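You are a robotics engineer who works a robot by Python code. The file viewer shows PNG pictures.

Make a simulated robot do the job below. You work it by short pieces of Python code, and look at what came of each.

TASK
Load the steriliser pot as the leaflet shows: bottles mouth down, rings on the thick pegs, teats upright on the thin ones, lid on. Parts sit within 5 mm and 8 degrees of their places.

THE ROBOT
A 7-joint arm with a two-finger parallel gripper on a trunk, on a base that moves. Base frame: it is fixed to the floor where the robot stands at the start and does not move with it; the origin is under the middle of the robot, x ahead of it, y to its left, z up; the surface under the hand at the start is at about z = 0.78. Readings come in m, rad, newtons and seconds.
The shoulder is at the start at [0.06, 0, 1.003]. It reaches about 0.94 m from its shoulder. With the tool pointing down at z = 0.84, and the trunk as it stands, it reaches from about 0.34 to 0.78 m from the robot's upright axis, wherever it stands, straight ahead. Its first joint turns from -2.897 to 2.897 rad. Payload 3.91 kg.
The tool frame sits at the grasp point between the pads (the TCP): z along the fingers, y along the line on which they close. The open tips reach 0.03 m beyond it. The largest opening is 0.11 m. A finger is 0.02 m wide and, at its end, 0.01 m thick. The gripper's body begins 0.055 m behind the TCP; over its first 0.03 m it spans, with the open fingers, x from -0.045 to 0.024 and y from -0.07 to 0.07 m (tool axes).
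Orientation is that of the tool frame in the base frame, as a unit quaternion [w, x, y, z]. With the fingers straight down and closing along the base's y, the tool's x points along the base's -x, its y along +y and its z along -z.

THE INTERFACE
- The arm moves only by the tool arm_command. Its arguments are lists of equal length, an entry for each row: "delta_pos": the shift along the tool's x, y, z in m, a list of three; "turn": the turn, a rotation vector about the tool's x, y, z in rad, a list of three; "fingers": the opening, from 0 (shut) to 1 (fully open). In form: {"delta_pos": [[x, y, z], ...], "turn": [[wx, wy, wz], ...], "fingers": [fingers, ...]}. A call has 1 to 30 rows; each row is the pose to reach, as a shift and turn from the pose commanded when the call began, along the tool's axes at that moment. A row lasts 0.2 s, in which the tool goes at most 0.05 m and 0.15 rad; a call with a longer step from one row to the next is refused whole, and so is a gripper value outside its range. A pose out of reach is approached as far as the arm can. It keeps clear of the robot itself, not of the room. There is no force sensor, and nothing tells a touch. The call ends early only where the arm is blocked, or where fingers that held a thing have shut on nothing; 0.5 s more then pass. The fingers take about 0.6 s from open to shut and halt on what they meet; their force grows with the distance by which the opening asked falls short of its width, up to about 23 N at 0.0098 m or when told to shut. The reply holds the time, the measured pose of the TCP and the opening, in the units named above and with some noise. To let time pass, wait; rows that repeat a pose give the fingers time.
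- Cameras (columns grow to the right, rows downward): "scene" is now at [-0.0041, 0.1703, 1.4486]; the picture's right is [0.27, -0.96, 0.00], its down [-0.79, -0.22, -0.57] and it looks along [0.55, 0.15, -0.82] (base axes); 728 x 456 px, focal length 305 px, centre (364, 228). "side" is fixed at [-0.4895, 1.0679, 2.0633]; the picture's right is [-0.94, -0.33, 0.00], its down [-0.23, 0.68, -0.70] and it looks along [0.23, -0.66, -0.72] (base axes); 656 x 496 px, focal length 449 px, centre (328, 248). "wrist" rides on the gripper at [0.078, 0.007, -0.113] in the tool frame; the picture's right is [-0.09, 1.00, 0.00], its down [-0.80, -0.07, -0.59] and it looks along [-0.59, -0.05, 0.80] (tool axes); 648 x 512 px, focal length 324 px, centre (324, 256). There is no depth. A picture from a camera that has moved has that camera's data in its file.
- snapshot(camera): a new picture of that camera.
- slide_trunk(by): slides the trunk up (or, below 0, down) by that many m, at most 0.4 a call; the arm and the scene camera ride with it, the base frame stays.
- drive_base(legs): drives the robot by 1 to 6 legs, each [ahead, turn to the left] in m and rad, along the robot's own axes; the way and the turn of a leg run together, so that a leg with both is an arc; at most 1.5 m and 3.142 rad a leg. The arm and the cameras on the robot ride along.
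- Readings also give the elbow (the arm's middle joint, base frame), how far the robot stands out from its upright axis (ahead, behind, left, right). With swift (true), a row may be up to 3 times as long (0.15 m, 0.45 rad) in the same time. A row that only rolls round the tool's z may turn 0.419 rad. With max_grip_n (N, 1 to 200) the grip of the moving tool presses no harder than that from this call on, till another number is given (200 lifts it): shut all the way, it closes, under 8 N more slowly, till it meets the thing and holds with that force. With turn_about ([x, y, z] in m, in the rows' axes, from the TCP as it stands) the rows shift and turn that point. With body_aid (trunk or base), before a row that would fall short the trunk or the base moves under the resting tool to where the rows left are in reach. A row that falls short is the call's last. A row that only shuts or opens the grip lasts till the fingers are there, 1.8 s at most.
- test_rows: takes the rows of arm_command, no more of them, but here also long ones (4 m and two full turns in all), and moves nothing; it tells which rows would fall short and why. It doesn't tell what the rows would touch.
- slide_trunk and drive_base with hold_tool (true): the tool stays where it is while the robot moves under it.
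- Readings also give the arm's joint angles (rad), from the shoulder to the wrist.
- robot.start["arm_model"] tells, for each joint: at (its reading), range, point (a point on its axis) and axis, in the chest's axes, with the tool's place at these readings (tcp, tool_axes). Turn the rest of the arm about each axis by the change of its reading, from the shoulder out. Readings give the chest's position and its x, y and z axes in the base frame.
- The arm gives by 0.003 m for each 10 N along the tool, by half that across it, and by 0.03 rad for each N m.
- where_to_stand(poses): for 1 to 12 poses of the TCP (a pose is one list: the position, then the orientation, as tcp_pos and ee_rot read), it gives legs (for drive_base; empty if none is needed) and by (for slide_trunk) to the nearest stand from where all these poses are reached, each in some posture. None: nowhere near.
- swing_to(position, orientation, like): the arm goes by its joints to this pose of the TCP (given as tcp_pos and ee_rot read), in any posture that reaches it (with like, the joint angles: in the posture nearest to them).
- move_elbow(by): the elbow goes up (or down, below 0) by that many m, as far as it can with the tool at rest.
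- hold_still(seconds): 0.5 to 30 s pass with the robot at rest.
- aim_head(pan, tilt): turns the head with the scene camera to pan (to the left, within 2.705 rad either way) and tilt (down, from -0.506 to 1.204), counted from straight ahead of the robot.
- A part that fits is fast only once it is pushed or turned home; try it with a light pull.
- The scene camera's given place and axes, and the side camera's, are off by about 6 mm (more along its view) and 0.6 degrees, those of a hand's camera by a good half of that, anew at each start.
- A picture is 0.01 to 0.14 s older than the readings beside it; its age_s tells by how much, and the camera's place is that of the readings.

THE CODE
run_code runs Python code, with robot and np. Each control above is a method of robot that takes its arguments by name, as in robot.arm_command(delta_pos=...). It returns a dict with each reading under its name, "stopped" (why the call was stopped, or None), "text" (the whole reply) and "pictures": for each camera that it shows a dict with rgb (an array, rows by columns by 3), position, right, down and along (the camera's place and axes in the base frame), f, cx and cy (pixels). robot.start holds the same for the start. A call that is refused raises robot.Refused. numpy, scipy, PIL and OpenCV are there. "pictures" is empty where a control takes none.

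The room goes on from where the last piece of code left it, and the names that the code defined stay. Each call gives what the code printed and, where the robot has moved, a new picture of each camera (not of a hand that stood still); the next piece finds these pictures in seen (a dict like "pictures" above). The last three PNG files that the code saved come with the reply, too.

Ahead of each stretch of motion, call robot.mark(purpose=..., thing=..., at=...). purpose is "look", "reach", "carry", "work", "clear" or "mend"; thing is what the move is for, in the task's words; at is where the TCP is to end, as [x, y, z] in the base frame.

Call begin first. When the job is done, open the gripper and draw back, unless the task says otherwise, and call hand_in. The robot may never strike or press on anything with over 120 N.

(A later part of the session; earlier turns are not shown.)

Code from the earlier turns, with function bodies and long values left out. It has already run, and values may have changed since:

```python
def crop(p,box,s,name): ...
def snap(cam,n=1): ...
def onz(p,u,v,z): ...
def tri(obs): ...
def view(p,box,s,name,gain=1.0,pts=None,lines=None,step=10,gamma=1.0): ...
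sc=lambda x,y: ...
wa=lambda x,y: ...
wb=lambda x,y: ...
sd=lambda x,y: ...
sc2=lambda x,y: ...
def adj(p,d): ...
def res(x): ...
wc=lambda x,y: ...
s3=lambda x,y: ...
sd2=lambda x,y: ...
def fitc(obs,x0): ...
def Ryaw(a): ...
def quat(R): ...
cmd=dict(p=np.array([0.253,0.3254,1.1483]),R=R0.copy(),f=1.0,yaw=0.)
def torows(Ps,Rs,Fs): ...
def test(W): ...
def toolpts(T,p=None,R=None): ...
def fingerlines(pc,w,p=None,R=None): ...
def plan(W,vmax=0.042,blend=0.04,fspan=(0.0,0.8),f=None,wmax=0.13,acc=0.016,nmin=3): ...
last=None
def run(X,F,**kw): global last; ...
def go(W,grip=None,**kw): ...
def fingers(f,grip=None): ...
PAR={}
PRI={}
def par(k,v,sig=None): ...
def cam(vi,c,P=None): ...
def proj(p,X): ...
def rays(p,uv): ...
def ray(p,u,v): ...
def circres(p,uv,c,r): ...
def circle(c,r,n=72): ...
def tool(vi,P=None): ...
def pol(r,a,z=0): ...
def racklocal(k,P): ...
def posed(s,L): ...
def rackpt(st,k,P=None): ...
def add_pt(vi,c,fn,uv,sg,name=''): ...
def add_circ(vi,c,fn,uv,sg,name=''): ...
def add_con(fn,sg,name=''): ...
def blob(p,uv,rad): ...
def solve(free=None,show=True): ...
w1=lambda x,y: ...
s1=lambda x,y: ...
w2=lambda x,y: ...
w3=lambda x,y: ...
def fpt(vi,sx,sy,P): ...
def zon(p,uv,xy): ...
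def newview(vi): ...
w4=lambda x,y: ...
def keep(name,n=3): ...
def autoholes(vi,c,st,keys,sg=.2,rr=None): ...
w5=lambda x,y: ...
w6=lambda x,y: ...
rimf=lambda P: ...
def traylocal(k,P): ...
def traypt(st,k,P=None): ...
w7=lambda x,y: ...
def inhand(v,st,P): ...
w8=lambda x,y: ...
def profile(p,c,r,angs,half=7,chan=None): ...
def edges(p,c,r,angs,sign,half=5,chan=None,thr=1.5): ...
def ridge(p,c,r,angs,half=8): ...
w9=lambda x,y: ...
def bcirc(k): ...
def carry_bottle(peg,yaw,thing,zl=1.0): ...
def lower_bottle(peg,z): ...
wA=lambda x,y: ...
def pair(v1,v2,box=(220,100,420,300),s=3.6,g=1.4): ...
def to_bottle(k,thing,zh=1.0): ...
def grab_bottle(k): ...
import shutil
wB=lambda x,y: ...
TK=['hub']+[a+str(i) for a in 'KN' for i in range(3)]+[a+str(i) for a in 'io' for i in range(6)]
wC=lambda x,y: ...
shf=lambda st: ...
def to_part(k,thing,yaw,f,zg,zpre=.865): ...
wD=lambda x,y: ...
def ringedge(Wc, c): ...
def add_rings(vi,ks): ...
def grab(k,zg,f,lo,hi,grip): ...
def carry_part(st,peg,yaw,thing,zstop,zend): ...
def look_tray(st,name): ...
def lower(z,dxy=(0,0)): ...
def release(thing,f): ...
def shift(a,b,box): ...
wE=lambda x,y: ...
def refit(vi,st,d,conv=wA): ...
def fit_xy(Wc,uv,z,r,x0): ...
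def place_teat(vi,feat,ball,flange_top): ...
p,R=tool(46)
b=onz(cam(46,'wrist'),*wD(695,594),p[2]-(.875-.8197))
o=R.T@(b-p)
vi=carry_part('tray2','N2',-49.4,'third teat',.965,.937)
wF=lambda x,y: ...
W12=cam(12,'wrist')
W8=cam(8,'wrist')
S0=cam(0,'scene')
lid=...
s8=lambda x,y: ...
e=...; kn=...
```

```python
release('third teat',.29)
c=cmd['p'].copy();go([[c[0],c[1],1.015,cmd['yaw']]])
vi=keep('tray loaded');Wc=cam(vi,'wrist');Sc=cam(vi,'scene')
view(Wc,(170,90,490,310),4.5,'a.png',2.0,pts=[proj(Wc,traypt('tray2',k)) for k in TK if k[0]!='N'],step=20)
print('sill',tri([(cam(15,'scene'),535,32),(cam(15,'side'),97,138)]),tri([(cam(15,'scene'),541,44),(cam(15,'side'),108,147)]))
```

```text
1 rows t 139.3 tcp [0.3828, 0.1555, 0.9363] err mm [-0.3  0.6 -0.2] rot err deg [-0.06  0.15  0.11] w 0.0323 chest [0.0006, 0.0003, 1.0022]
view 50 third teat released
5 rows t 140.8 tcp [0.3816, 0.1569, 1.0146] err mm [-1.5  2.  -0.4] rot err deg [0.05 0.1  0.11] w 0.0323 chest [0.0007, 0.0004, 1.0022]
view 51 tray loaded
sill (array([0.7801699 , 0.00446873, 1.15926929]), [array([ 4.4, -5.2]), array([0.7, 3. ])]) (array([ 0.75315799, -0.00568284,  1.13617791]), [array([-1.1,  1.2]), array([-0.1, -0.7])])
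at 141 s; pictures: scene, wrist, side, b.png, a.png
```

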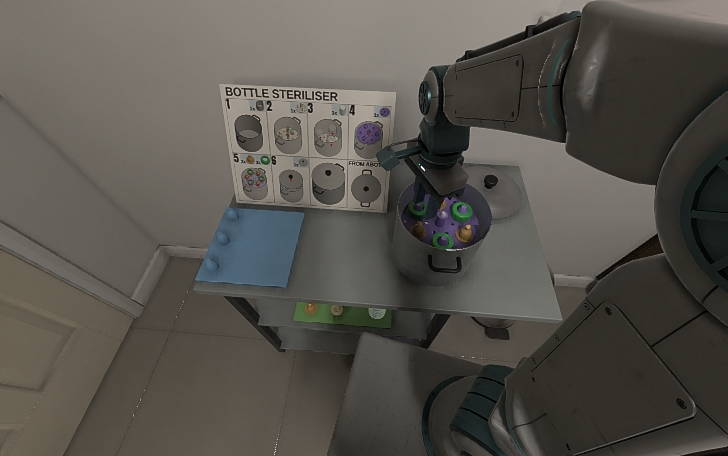

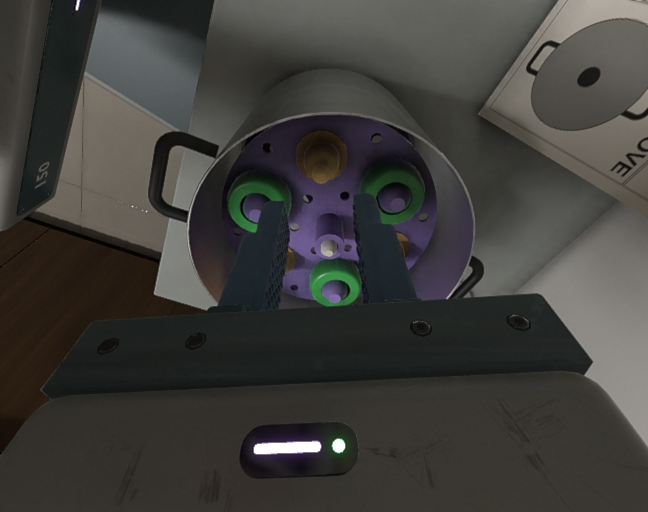

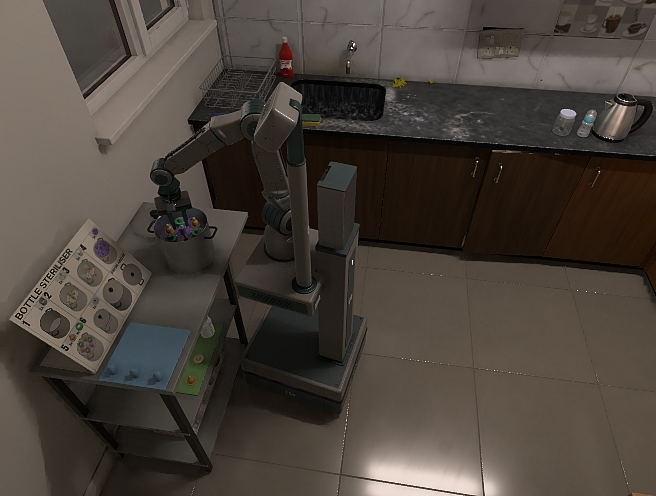

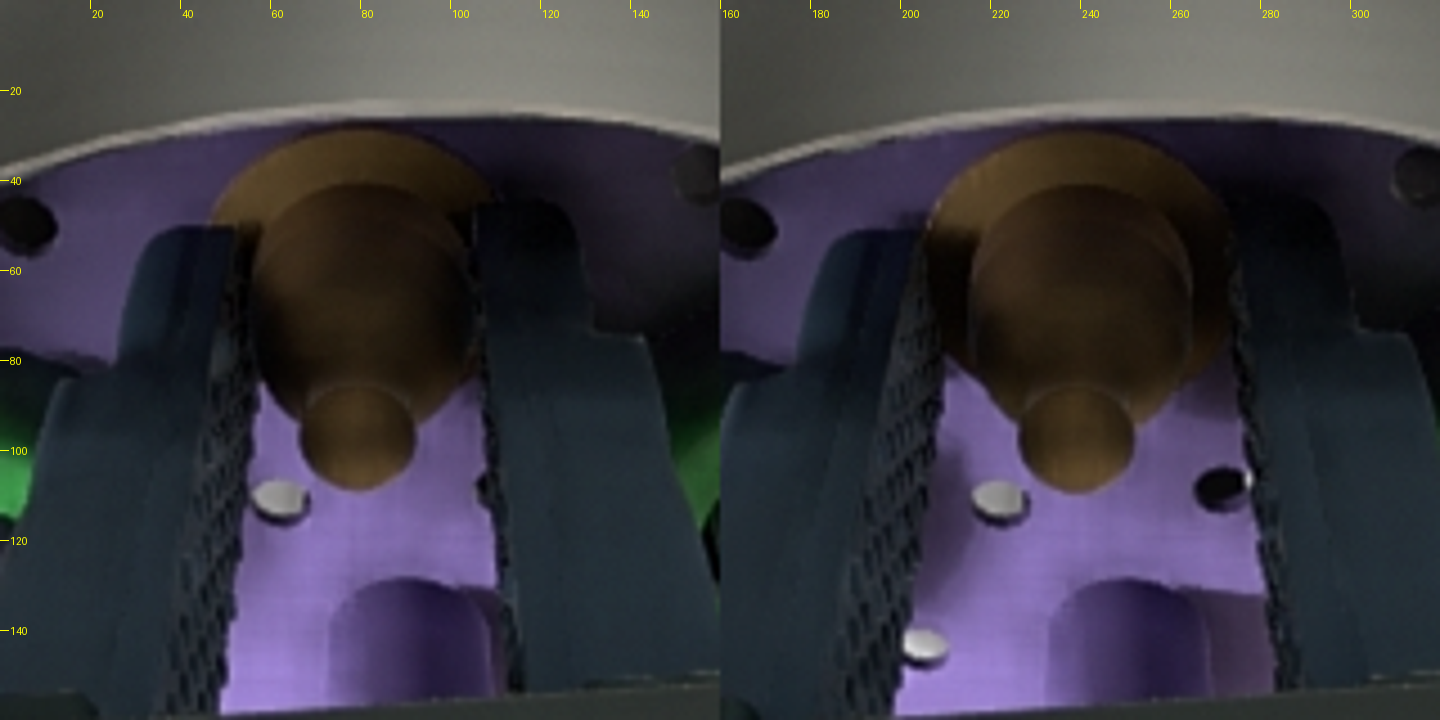

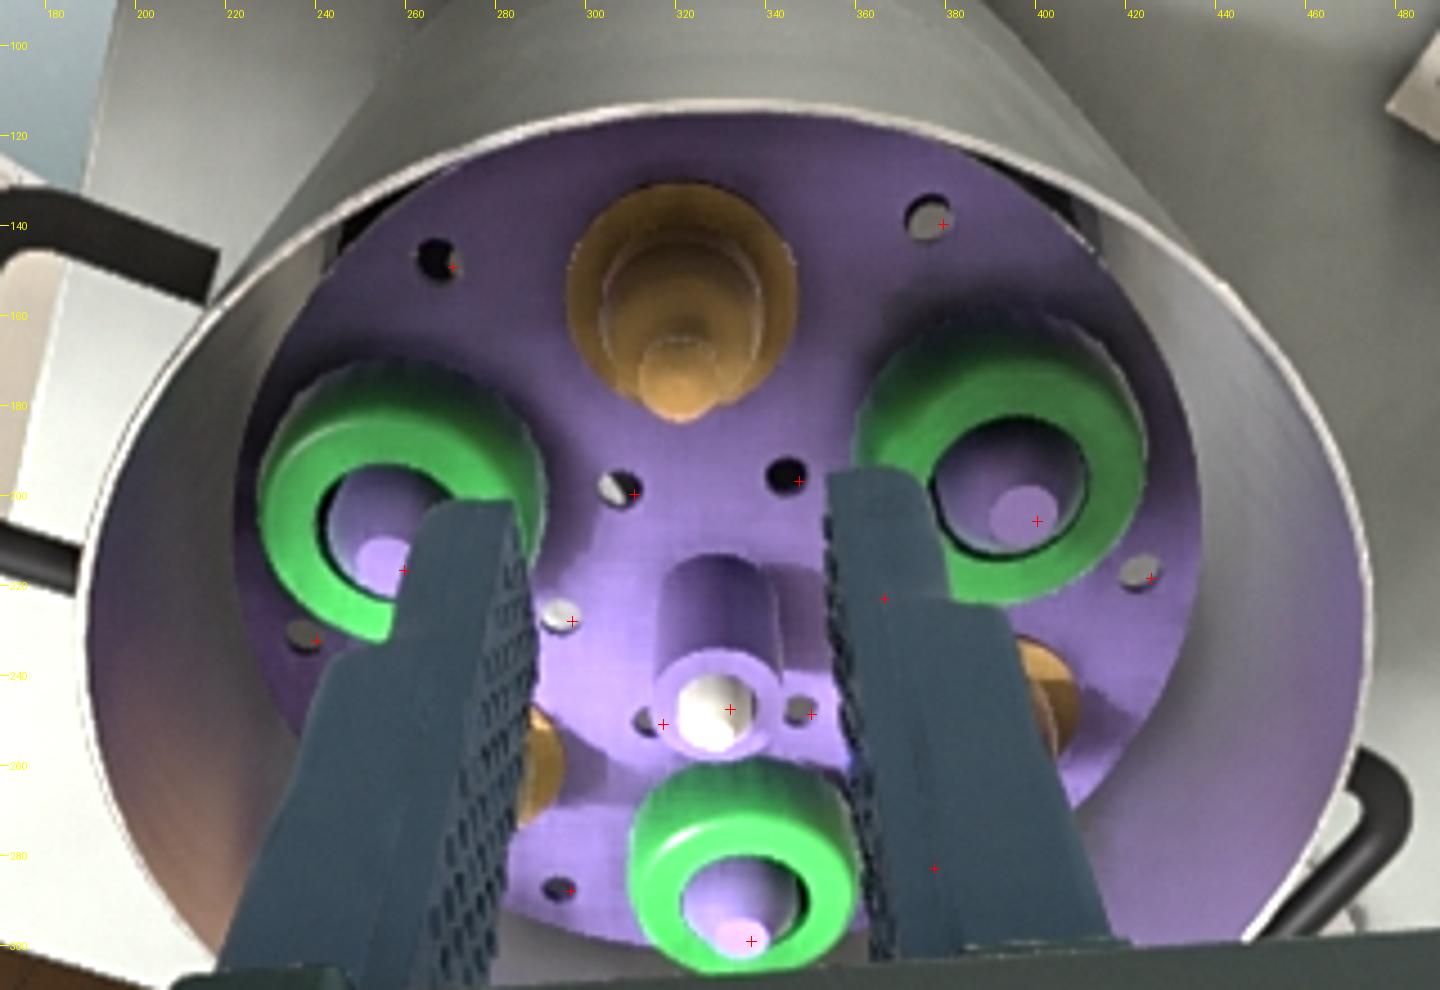

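```python
wG=lambda x,y:np.array((170+x/4.5,90+y/4.5))
p,R=refit(51,'tray2',dict(o5=(439,262),o4=(928,218),i5=(620,489),i4=(787,477),i0=(560,617),i2=(799,711),o3=(1139,573),o1=(559,889),K1=(741,938),K2=(1023,516)),conv=wG)
Wc=cam(51,'wrist');g=traypt('tray2','N2')
print('teat3 ball',(onz(Wc,*wG(680,379),.9355)-g)[:2]*1e3,'flange',(fit_xy(Wc,[wG(*q) for q in [(566,290),(798,290),(682,181)]],.904,.018,g)[0]-g[:2])*1e3)
for k,qs in dict(K2=[(930,495),(1088,480),(1018,416),(1000,560)],K1=[(681,905),(808,902),(745,855)],K0=[(318,520),(385,463),(385,601)]).items():
    g=traypt('tray2',k);xy,e=fit_xy(Wc,[wG(*q) for q in qs],.921,.0125,g);print(k,(xy-g[:2])*1e3,e)
print('rim resid',circres(Wc,[wG(*q) for q in [(86,630),(740,106),(1370,610),(1222,290),(230,295)]],PAR['rim'][:3],PAR['rim'][3]).round(1))
view(cam(15,'scene'),(500,0,728,90),6,'a.png',1.5)
view(cam(15,'side'),(70,70,190,170),9,'b.png',1.7)
Dc=cam(43,'side');p,R=tool(43)
view(Dc,(120,140,210,240),10,'c.png',2.2,lines=[proj(Dc,circle(p+[0,0,z],.05)) for z in(.09,.205)])
```

```text
cost 3.8 32
n51 [ 0.0022  0.0001  0.0004  0.0027 -0.0008 -0.0008] +- [0.6 0.5 0.5 2.2 2.5 1.6]
bad: []
tool-cmd [-1.37331757 -0.02623428 -0.41548287]
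teat3 ball [-1.10359758  0.31941331] flange [-0.72160372 -0.1302228 ]
K2 [-0.73619298 -0.34365104] [0.6 0.6 0.3 0.3]
K1 [0.28366856 1.22915714] [ 0.5  0.5 -0. ]
K0 [-0.36306252  0.75703477] [ 0. -0. -0.]
rim resid [ 1.4  0.2 -0.2 -0.4 -0.6]
at 141 s; pictures: a.png, b.png, c.png
```

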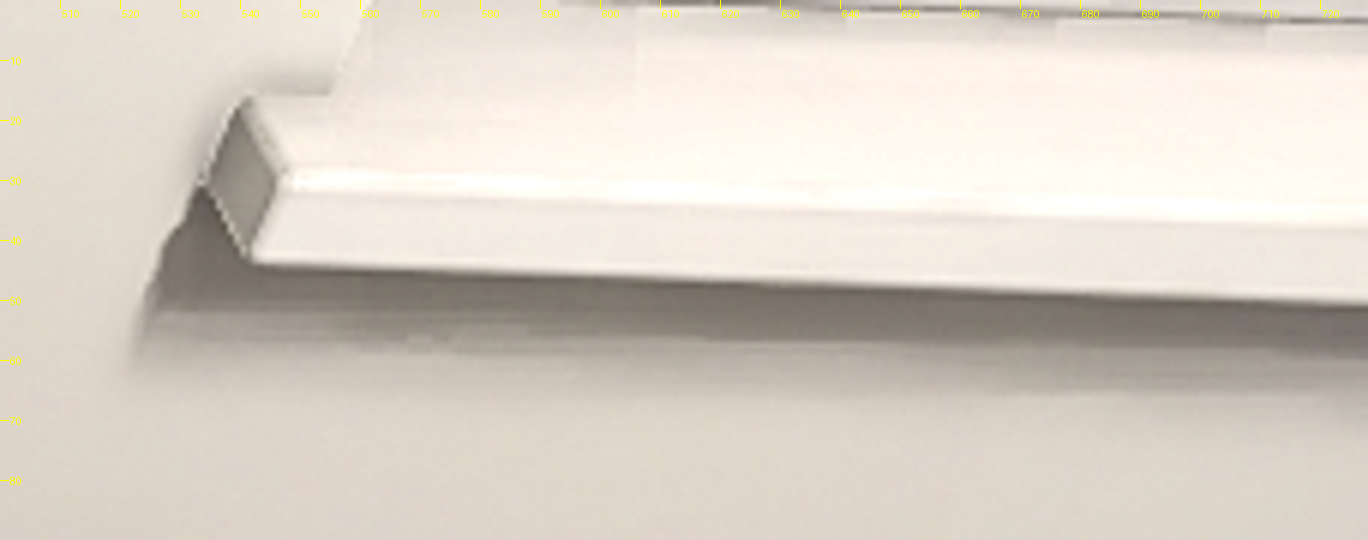

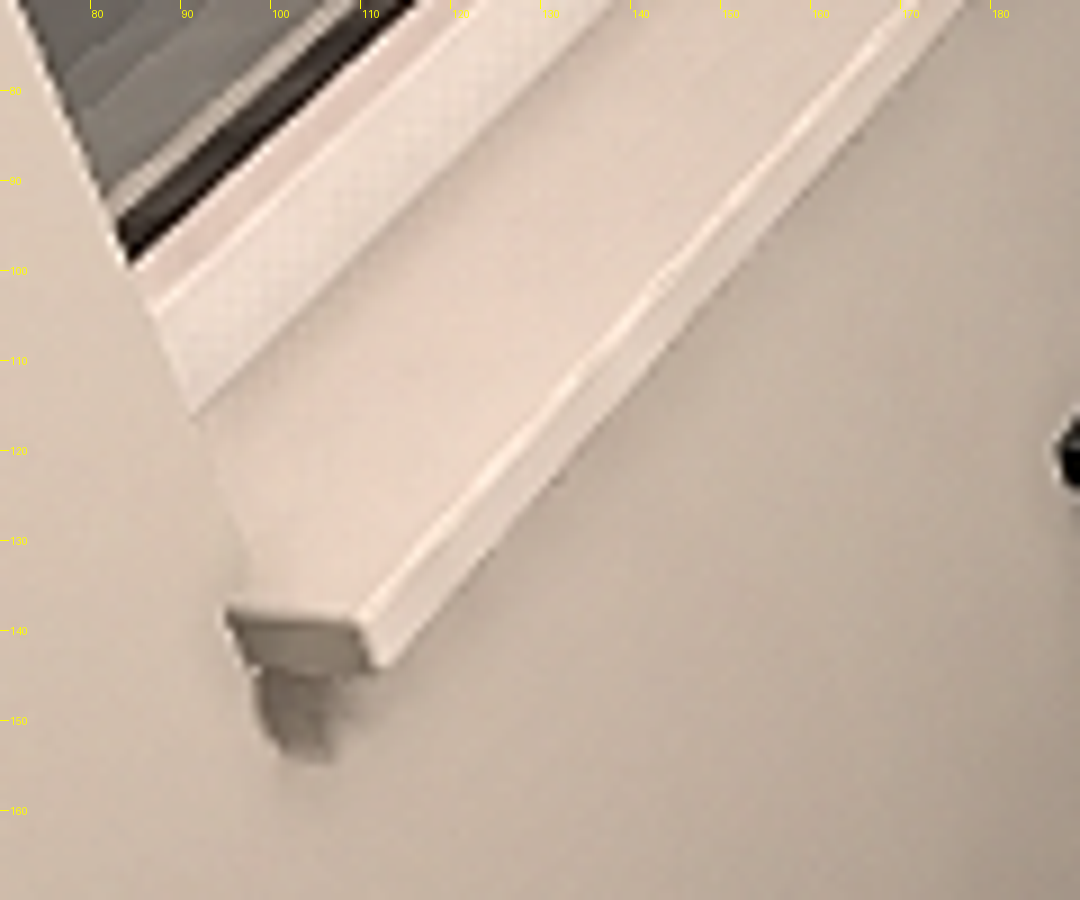

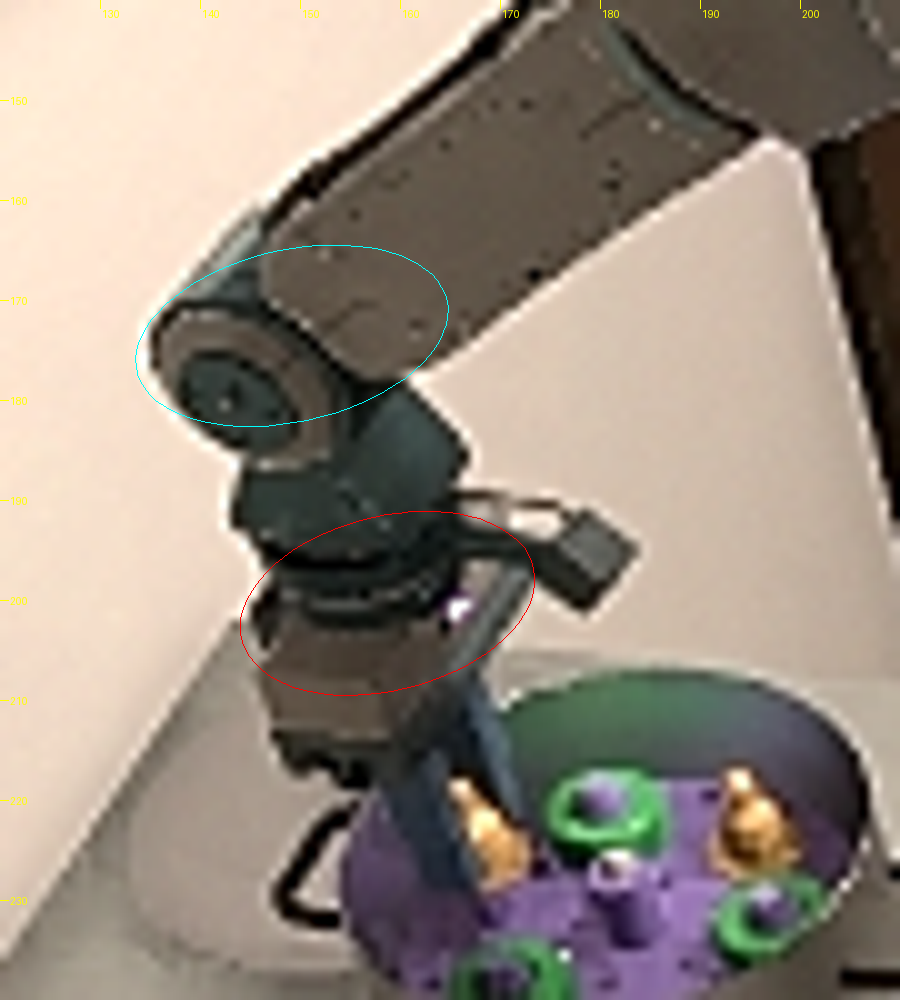

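```python
s1_=tri([(cam(15,'scene'),547.5,30),(cam(15,'side'),110.2,138.6)]);s2_=tri([(cam(15,'scene'),542,43.7),(cam(15,'side'),112,144.4)]);print(s1_,s2_)
assert min(s1_[0][0],s2_[0][0])>.735
lx,ly=.659,-.0106
robot.mark(purpose='reach',thing='lid',at=[lx,ly,.842])
go([[.615,.016,1.01,10.6],[lx,ly,.94,10.6],[lx,ly,.885,10.6]],f=.55,blend=[.05,.03],fspan=(.1,.8))
vi=keep('pre lid');Wc=cam(vi,'wrist');Sc=cam(vi,'scene')
view(Wc,(130,0,518,300),3.6,'a.png',1.6,lines=[proj(Wc,circle(lid[:3],lid[3])),proj(Wc,circle(kn[:3],kn[3]))],step=20)
view(Sc,(395,170,515,260),11,'b.png',1.6,pts=[proj(Sc,np.r_[traypt('tray2',k)[:2],.9355]) for k in('N0','N1','N2')]+[proj(Sc,traypt('tray2',k)) for k in('K0','K1','K2')])
```

```text
(array([0.72017437, 0.00010182, 1.17822651]), [array([ 0.3, -0.3]), array([0. , 0.2])]) (array([ 0.72531775, -0.00213301,  1.15147459]), [array([ 0.3, -0.3]), array([0. , 0.2])])
Traceback (most recent call last):
  File "code60", line 3, in <module>
    assert min(s1_[0][0],s2_[0][0])>.735
           ^^^^^^^^^^^^^^^^^^^^^^^^^^^^^
AssertionError
at 141 s; pictures: none, as the robot has not moved
```

```python
lx,ly=.659,-.0106
robot.mark(purpose='reach',thing='lid',at=[lx,ly,.842])
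W=[[.585,.02,1.01,10.6],[.625,-.005,.925,10.6],[lx,ly,.882,10.6]]
X,F=plan(W,f=.55,blend=[.05,.03],fspan=(.1,.8));print(X.round(3))
run(X,F)
vi=keep('pre lid');Wc=cam(vi,'wrist');Sc=cam(vi,'scene')
view(Wc,(130,0,518,300),3.6,'a.png',1.6,lines=[proj(Wc,circle(lid[:3],lid[3])),proj(Wc,circle(kn[:3],kn[3]))],step=20)
view(Sc,(395,170,515,260),11,'b.png',1.6,pts=[proj(Sc,np.r_[traypt('tray2',k)[:2],.9355]) for k in('N0','N1','N2')]+[proj(Sc,traypt('tray2',k)) for k in('K0','K1','K2')])
```

```text
[[  0.389   0.151   1.015 -47.734]
 [  0.404   0.141   1.014 -43.29 ]
 [  0.428   0.125   1.014 -36.069]
 [  0.452   0.109   1.013 -28.779]
 [  0.477   0.092   1.013 -21.489]
 [  0.502   0.076   1.012 -14.198]
 [  0.526   0.059   1.011  -6.908]
 [  0.551   0.043   1.01    0.382]
 [  0.58    0.024   1.      7.497]
 [  0.603   0.008   0.971  10.576]
 [  0.621  -0.002   0.935  10.6  ]
 [  0.642  -0.008   0.904  10.6  ]
 [  0.655  -0.01    0.887  10.6  ]
 [  0.659  -0.011   0.882  10.6  ]]
14 rows t 143.9 tcp [0.6583, -0.0107, 0.8816] err mm [-0.7 -0.1 -0.4] rot err deg [-0.03  0.34 -0.27] w 0.0591 chest [0.0008, 0.0002, 1.0024]
view 52 pre lid
at 144 s; pictures: scene, wrist, side, a.png, b.png
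```

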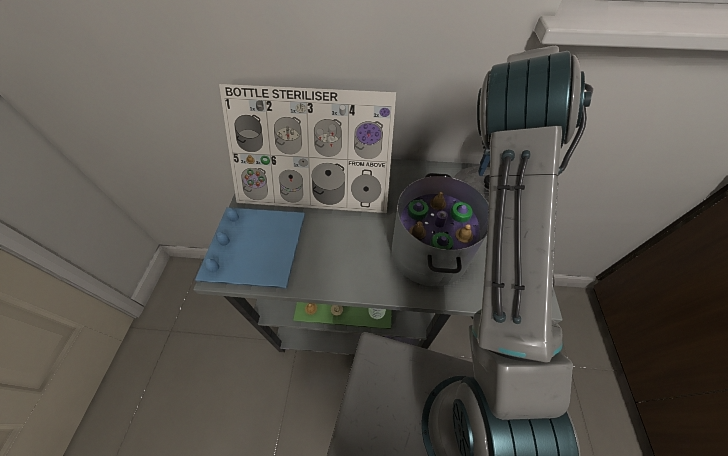

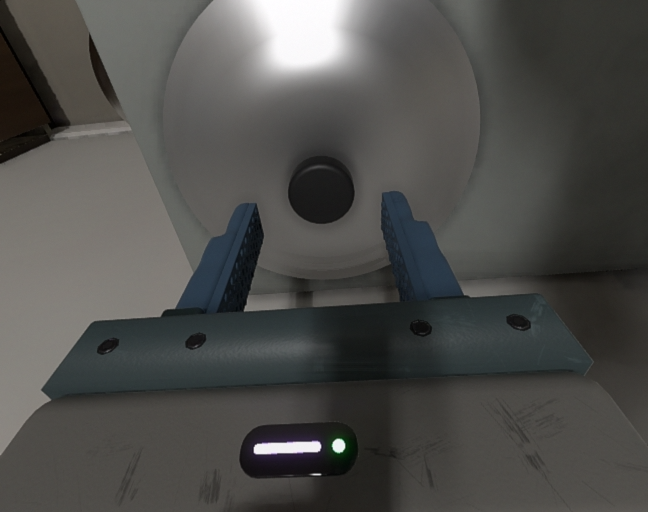

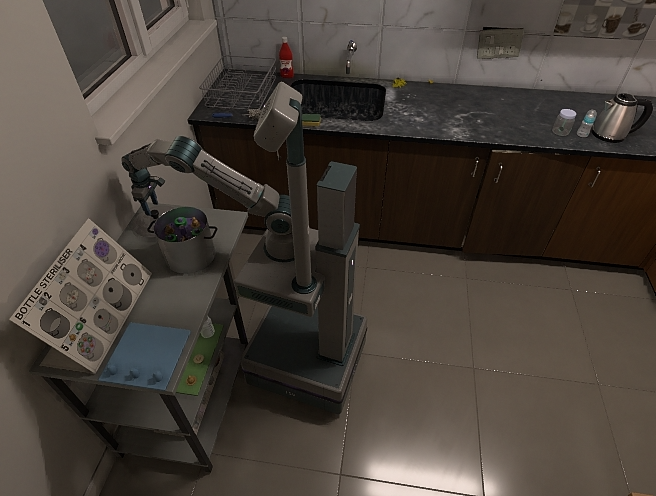

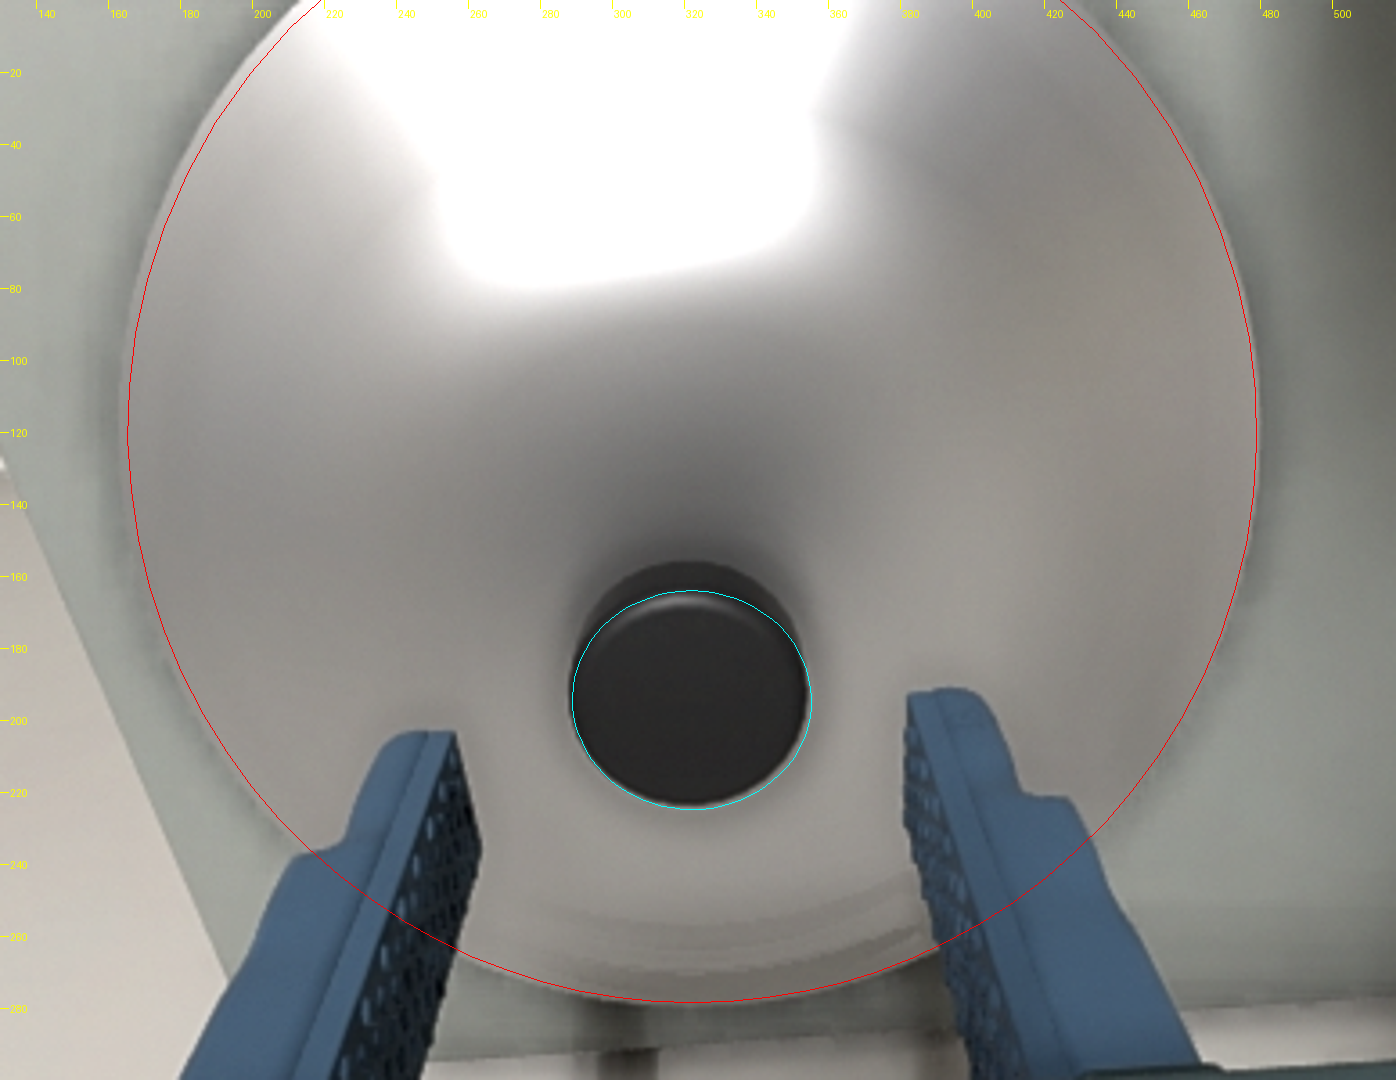

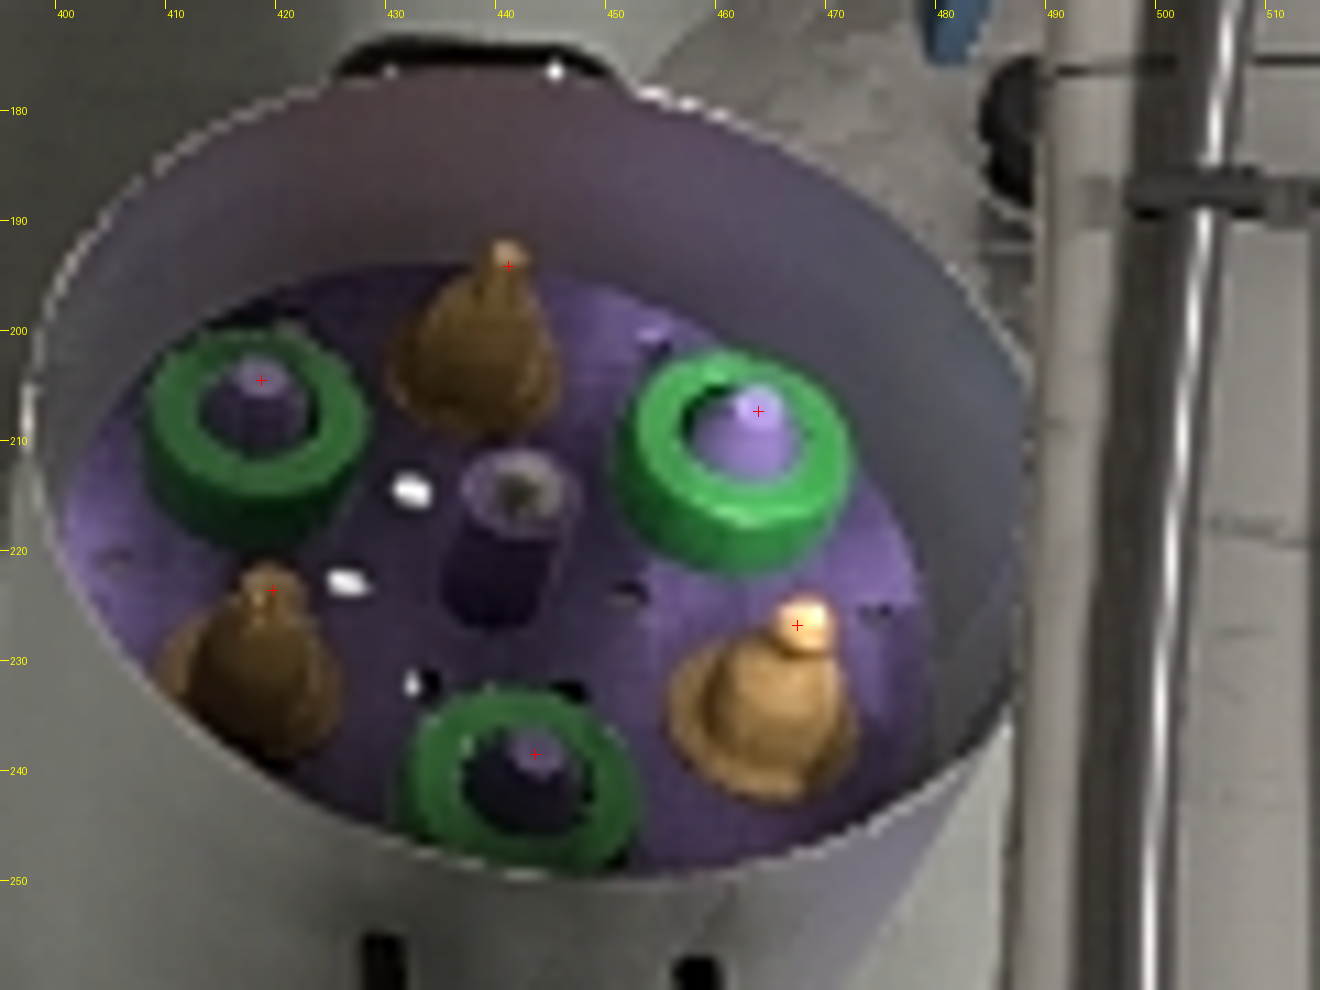

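```python
par('lid0',[.659,-.0106,.786]);par('lidgeo',[.099,.043,.018,.032,.016,.011],.01) # edge r; knob top h, r; head bottom h; neck base h, r
lidE=lambda st:(lambda P:(P[st][:3],P['lidgeo'][0]));lidK=lambda st:(lambda P:(P[st][:3]+[0,0,P['lidgeo'][1]],P['lidgeo'][2]));lidB=lambda st:(lambda P:(P[st][:3]+[0,0,P['lidgeo'][3]],P['lidgeo'][2]));lidN=lambda st:(lambda P:(P[st][:3]+[0,0,P['lidgeo'][4]],P['lidgeo'][5]))
PRI['n52']=(np.zeros(6),np.array([.0015]*3+[.004]*3))
add_circ(12,'wrist',lidE('lid0'),[wF(*q) for q in [(55,380),(385,84),(1136,780),(800,1100),(1050,1012)]],.6,'lid')
add_circ(0,'scene',lidE('lid0'),[sc2(*q) for q in [(990,270),(690,45),(820,412)]],.6,'lid')
add_circ(8,'wrist',lidE('lid0'),[wA(*q) for q in [(265,601),(66,780)]],.6,'lid')
add_circ(13,'wrist',lidE('lid0'),[(123,245)],1,'lid');add_circ(38,'wrist',lidE('lid0'),[wA(85,735)],.8,'lid')
add_circ(52,'wrist',lidE('lid0'),[wA(*q) for q in [(119,430),(1261,425),(690,1005),(297,2),(1082,2)]],.6,'lid')
add_circ(12,'wrist',lidK('lid0'),[wF(*q) for q in [(378,720),(525,847),(425,803)]],.4,'knob');add_circ(8,'scene',lidK('lid0'),[s8(*q) for q in [(645,519),(703,562)]],.4,'knob')
add_circ(52,'wrist',lidK('lid0'),[wA(*q) for q in [(569,697),(809,697),(690,806)]],.4,'knob')
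add_circ(52,'wrist',lidB('lid0'),[wA(690,561)],.4,'knob');add_circ(12,'wrist',lidB('lid0'),[wF(478,636),wF(622,770)],.4,'knob')
add_circ(12,'wrist',lidN('lid0'),[wF(629,725),wF(550,648),wF(600,673)],.4,'neck');add_circ(8,'scene',lidN('lid0'),[s8(632,630),s8(596,600)],.4,'neck')
solve(show=['lid0','lidgeo','n52','tc','tc2','rim'])
print((tool(52)[0]-cmd['p'])*1e3)
```

```text
cost 279.5 2006
tc [ 0.3258 -0.192   0.7797] +- [0.7 1.2 1.5]
tc2 [ 0.7931 -0.1047  0.7797] +- [2.4 1.7 1.5]
rim [0.4196 0.1128 0.9489 0.0952] +- [0.3 0.2 0.9 0.1]
n52 [-0.0003  0.0007 -0.0003  0.0013 -0.0017  0.0013] +- [0.7 0.6 0.7 2.1 2.7 2.9]
lid0 [ 0.6563 -0.0102  0.7872] +- [1.  0.4 1.5]
lidgeo [0.0988 0.047  0.0177 0.037  0.0209 0.0108] +- [0.5 0.7 0.2 0.8 1.7 0.9]
bad: [(('h8', 4, 'wrist'), 2.2)]
[-0.0793424   0.16948848 -1.10617234]
at 144 s; pictures: none, as the robot has not moved
```

```python
lx,ly=.657,-.0103
go([[lx,ly,.844,10.6]],f=.5,acc=.012)
vi=keep('at lid');Wc=cam(vi,'wrist');PRI['n%d'%vi]=(np.zeros(6),np.array([.0015]*3+[.004]*3))
view(Wc,(60,0,588,330),2.7,'a.png',1.6,lines=[proj(Wc,circle(*f('lid0')(PAR))) for f in(lidE,lidK)],step=20)
Dc=cam(12,'side')
view(Dc,(120,195,190,250),14,'b.png',2.0,lines=[proj(Dc,circle(*f('lid0')(PAR))) for f in(lidE,lidK,lidN)])
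```

```text
4 rows t 145.0 tcp [0.6568, -0.0087, 0.8434] err mm [-0.2  1.6 -0.6] rot err deg [ 0.12 -0.1  -0.39] w 0.056 chest [0.0008, 0.0002, 1.0024]
view 53 at lid
at 145 s; pictures: scene, wrist, side, a.png, b.png
```

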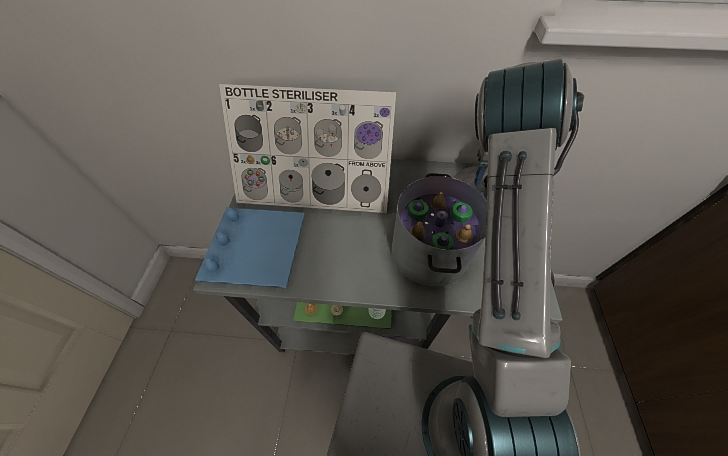

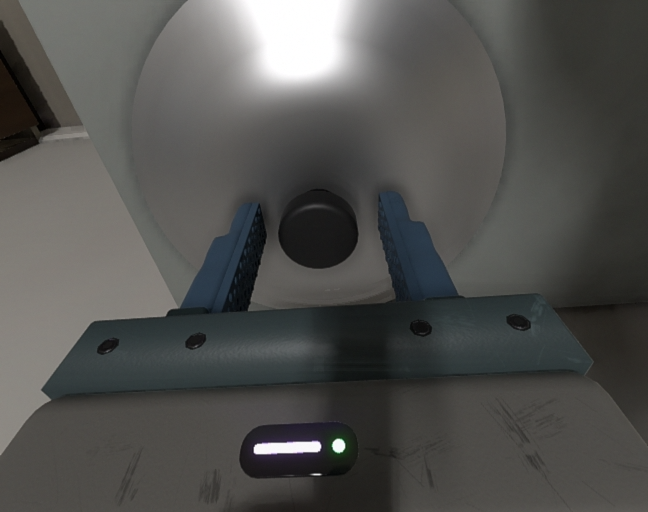

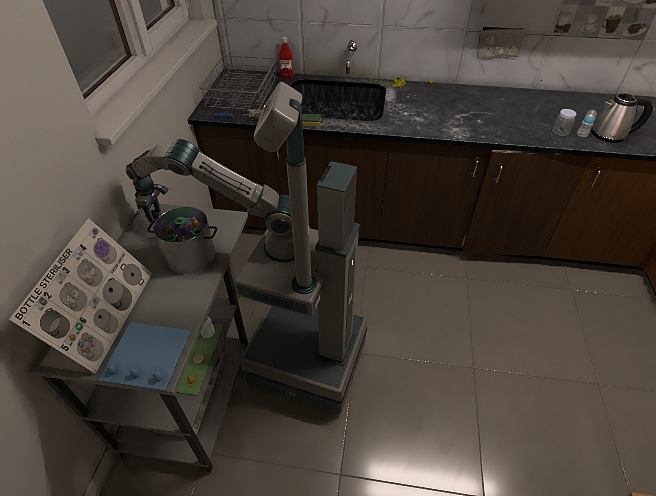

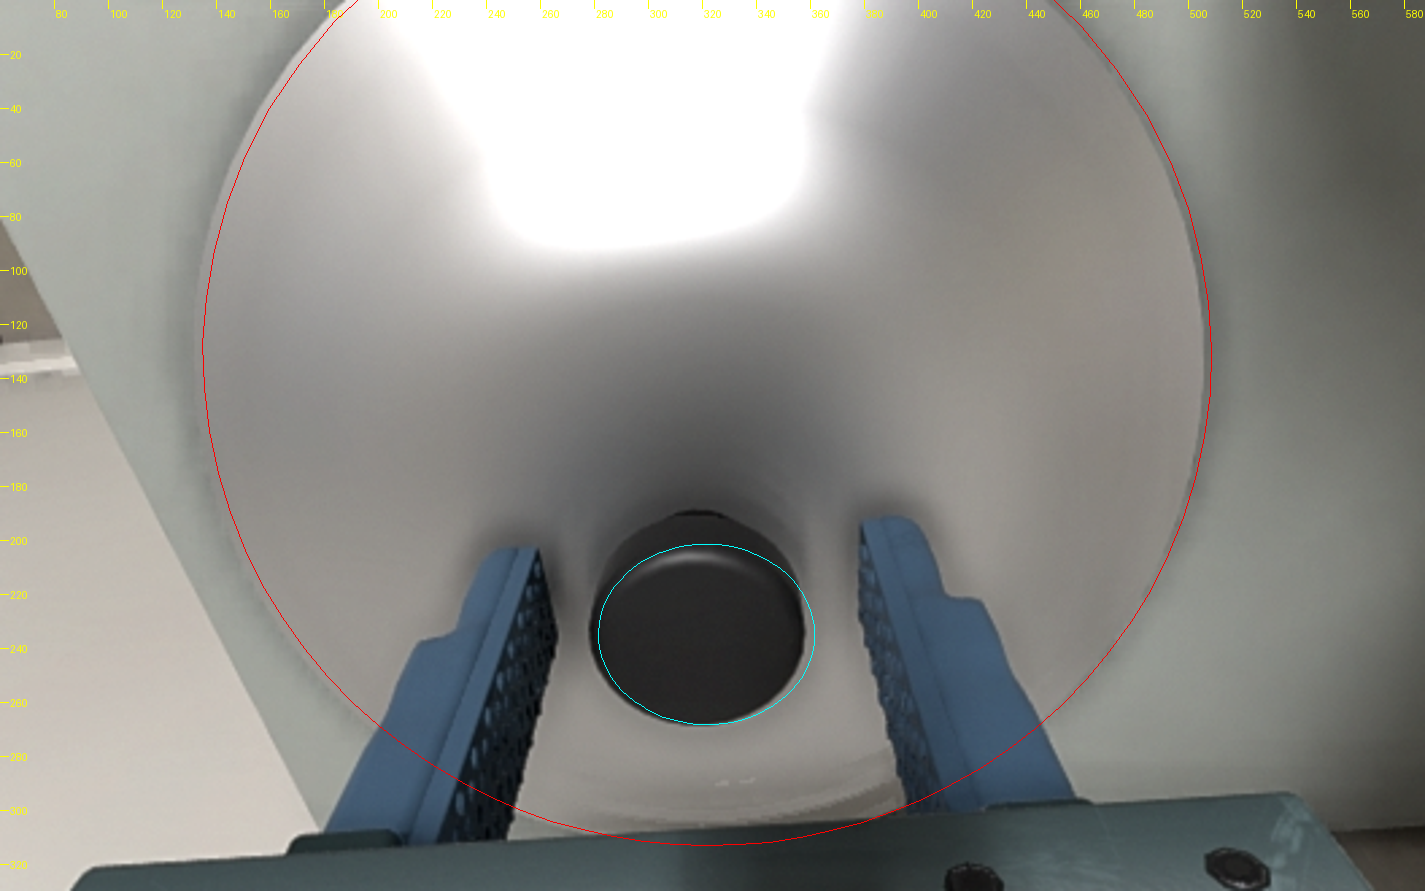

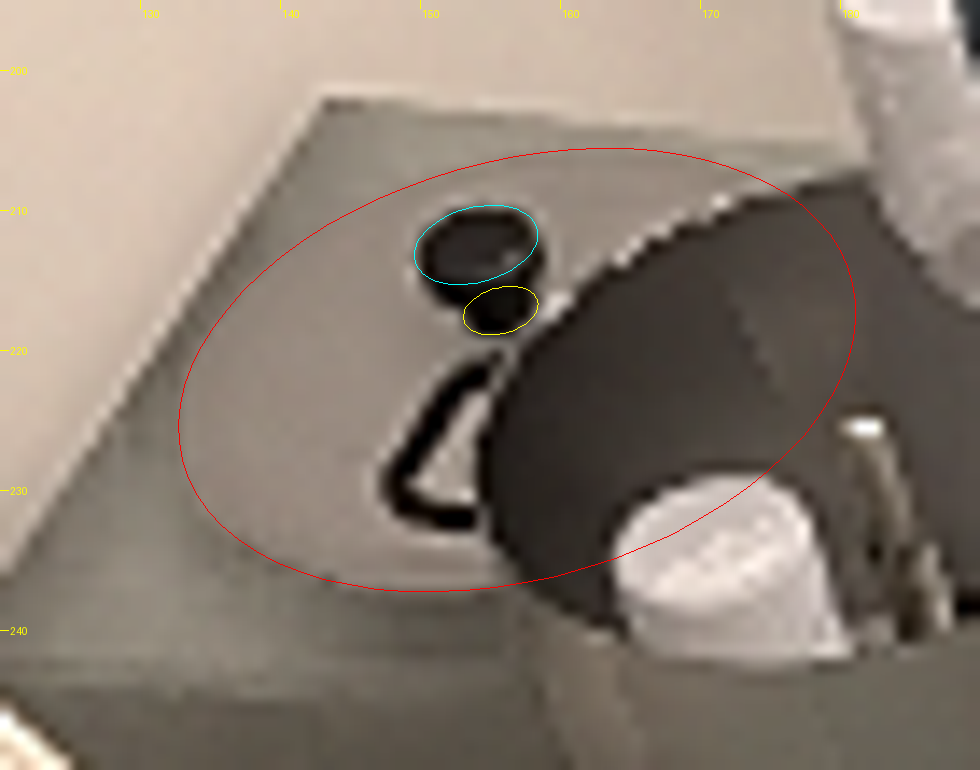

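```python
add_circ(53,'wrist',lidE('lid0'),[wC(*q) for q in [(194,350),(1204,350),(346,2),(1048,2)]],.6,'lid')
add_circ(53,'wrist',lidK('lid0'),[wC(*q) for q in [(589,635),(806,635),(697,725)]],.4,'knob')
solve(show=['lid0','lidgeo','n53']);print(inhand(53,'lid0',PAR))
fingers(0,grip=200);assert .031<last['width']<.038
vi=keep('lid gripped')
px,py=PAR['rim'][:2]
robot.mark(purpose='carry',thing='lid',at=[px,py,1.006])
W=[[lx,ly,.875,10.6],[.628,-.012,.94,10.6],[.625,-.012,1.055,10.6],[px,py,1.055,10.6],[px,py,1.022,10.6]]
go(W,blend=[.015,.03,.035,.03],vmax=.032,acc=.009)
vi=keep('lid over');Wc=cam(vi,'wrist');Sc=cam(vi,'scene');PRI['n%d'%vi]=(np.zeros(6),np.array([.0015]*3+[.004]*3))
par('lid1',[px,py,1.022-.0563])
view(Wc,(60,0,588,330),2.7,'a.png',1.6,lines=[proj(Wc,circle(*f('lid1')(PAR))) for f in(lidE,lidK)]+[proj(Wc,circle(PAR['rim'][:3],PAR['rim'][3]))],pts=[proj(Wc,PAR['dot'])],step=20)
view(Sc,(385,155,505,280),9,'b.png',1.6,lines=[proj(Sc,circle(*f('lid1')(PAR))) for f in(lidE,lidK)]+[proj(Sc,circle(PAR['rim'][:3],PAR['rim'][3]))])
Dc=cam(vi,'side')
view(Dc,(140,185,225,255),13,'c.png',2.0,lines=[proj(Dc,circle(*lidE('lid1')(PAR)))])
```

```text
cost 280.9 2025
lid0 [ 0.6564 -0.0103  0.7872] +- [0.8 0.4 1.3]
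lidgeo [0.0989 0.0469 0.0178 0.037  0.0208 0.0108] +- [0.4 0.6 0.1 0.7 1.7 0.9]
n53 [0.0002 0.0012 0.0001 0.0001 0.0015 0.0009] +- [0.6 0.5 0.5 1.9 2.8 2.8]
bad: [(('h8', 4, 'wrist'), 2.2)]
[ 0.00039305 -0.00053983  0.05626616]
1 rows t 145.6 tcp [0.657, -0.0085, 0.8436] err mm [ 0.   1.8 -0.4] rot err deg [-0.03  0.34 -0.27] w 0.0351 chest [0.0006, 0.0002, 1.0024]
view 54 lid gripped
19 rows t 149.8 tcp [0.4189, 0.1132, 1.0222] err mm [-0.7  0.4  0.2] rot err deg [-0.03  0.34 -0.27] w 0.0351 chest [0.0008, 0.0003, 1.0022]
view 55 lid over
at 150 s; pictures: scene, wrist, side, a.png, b.png, c.png
```

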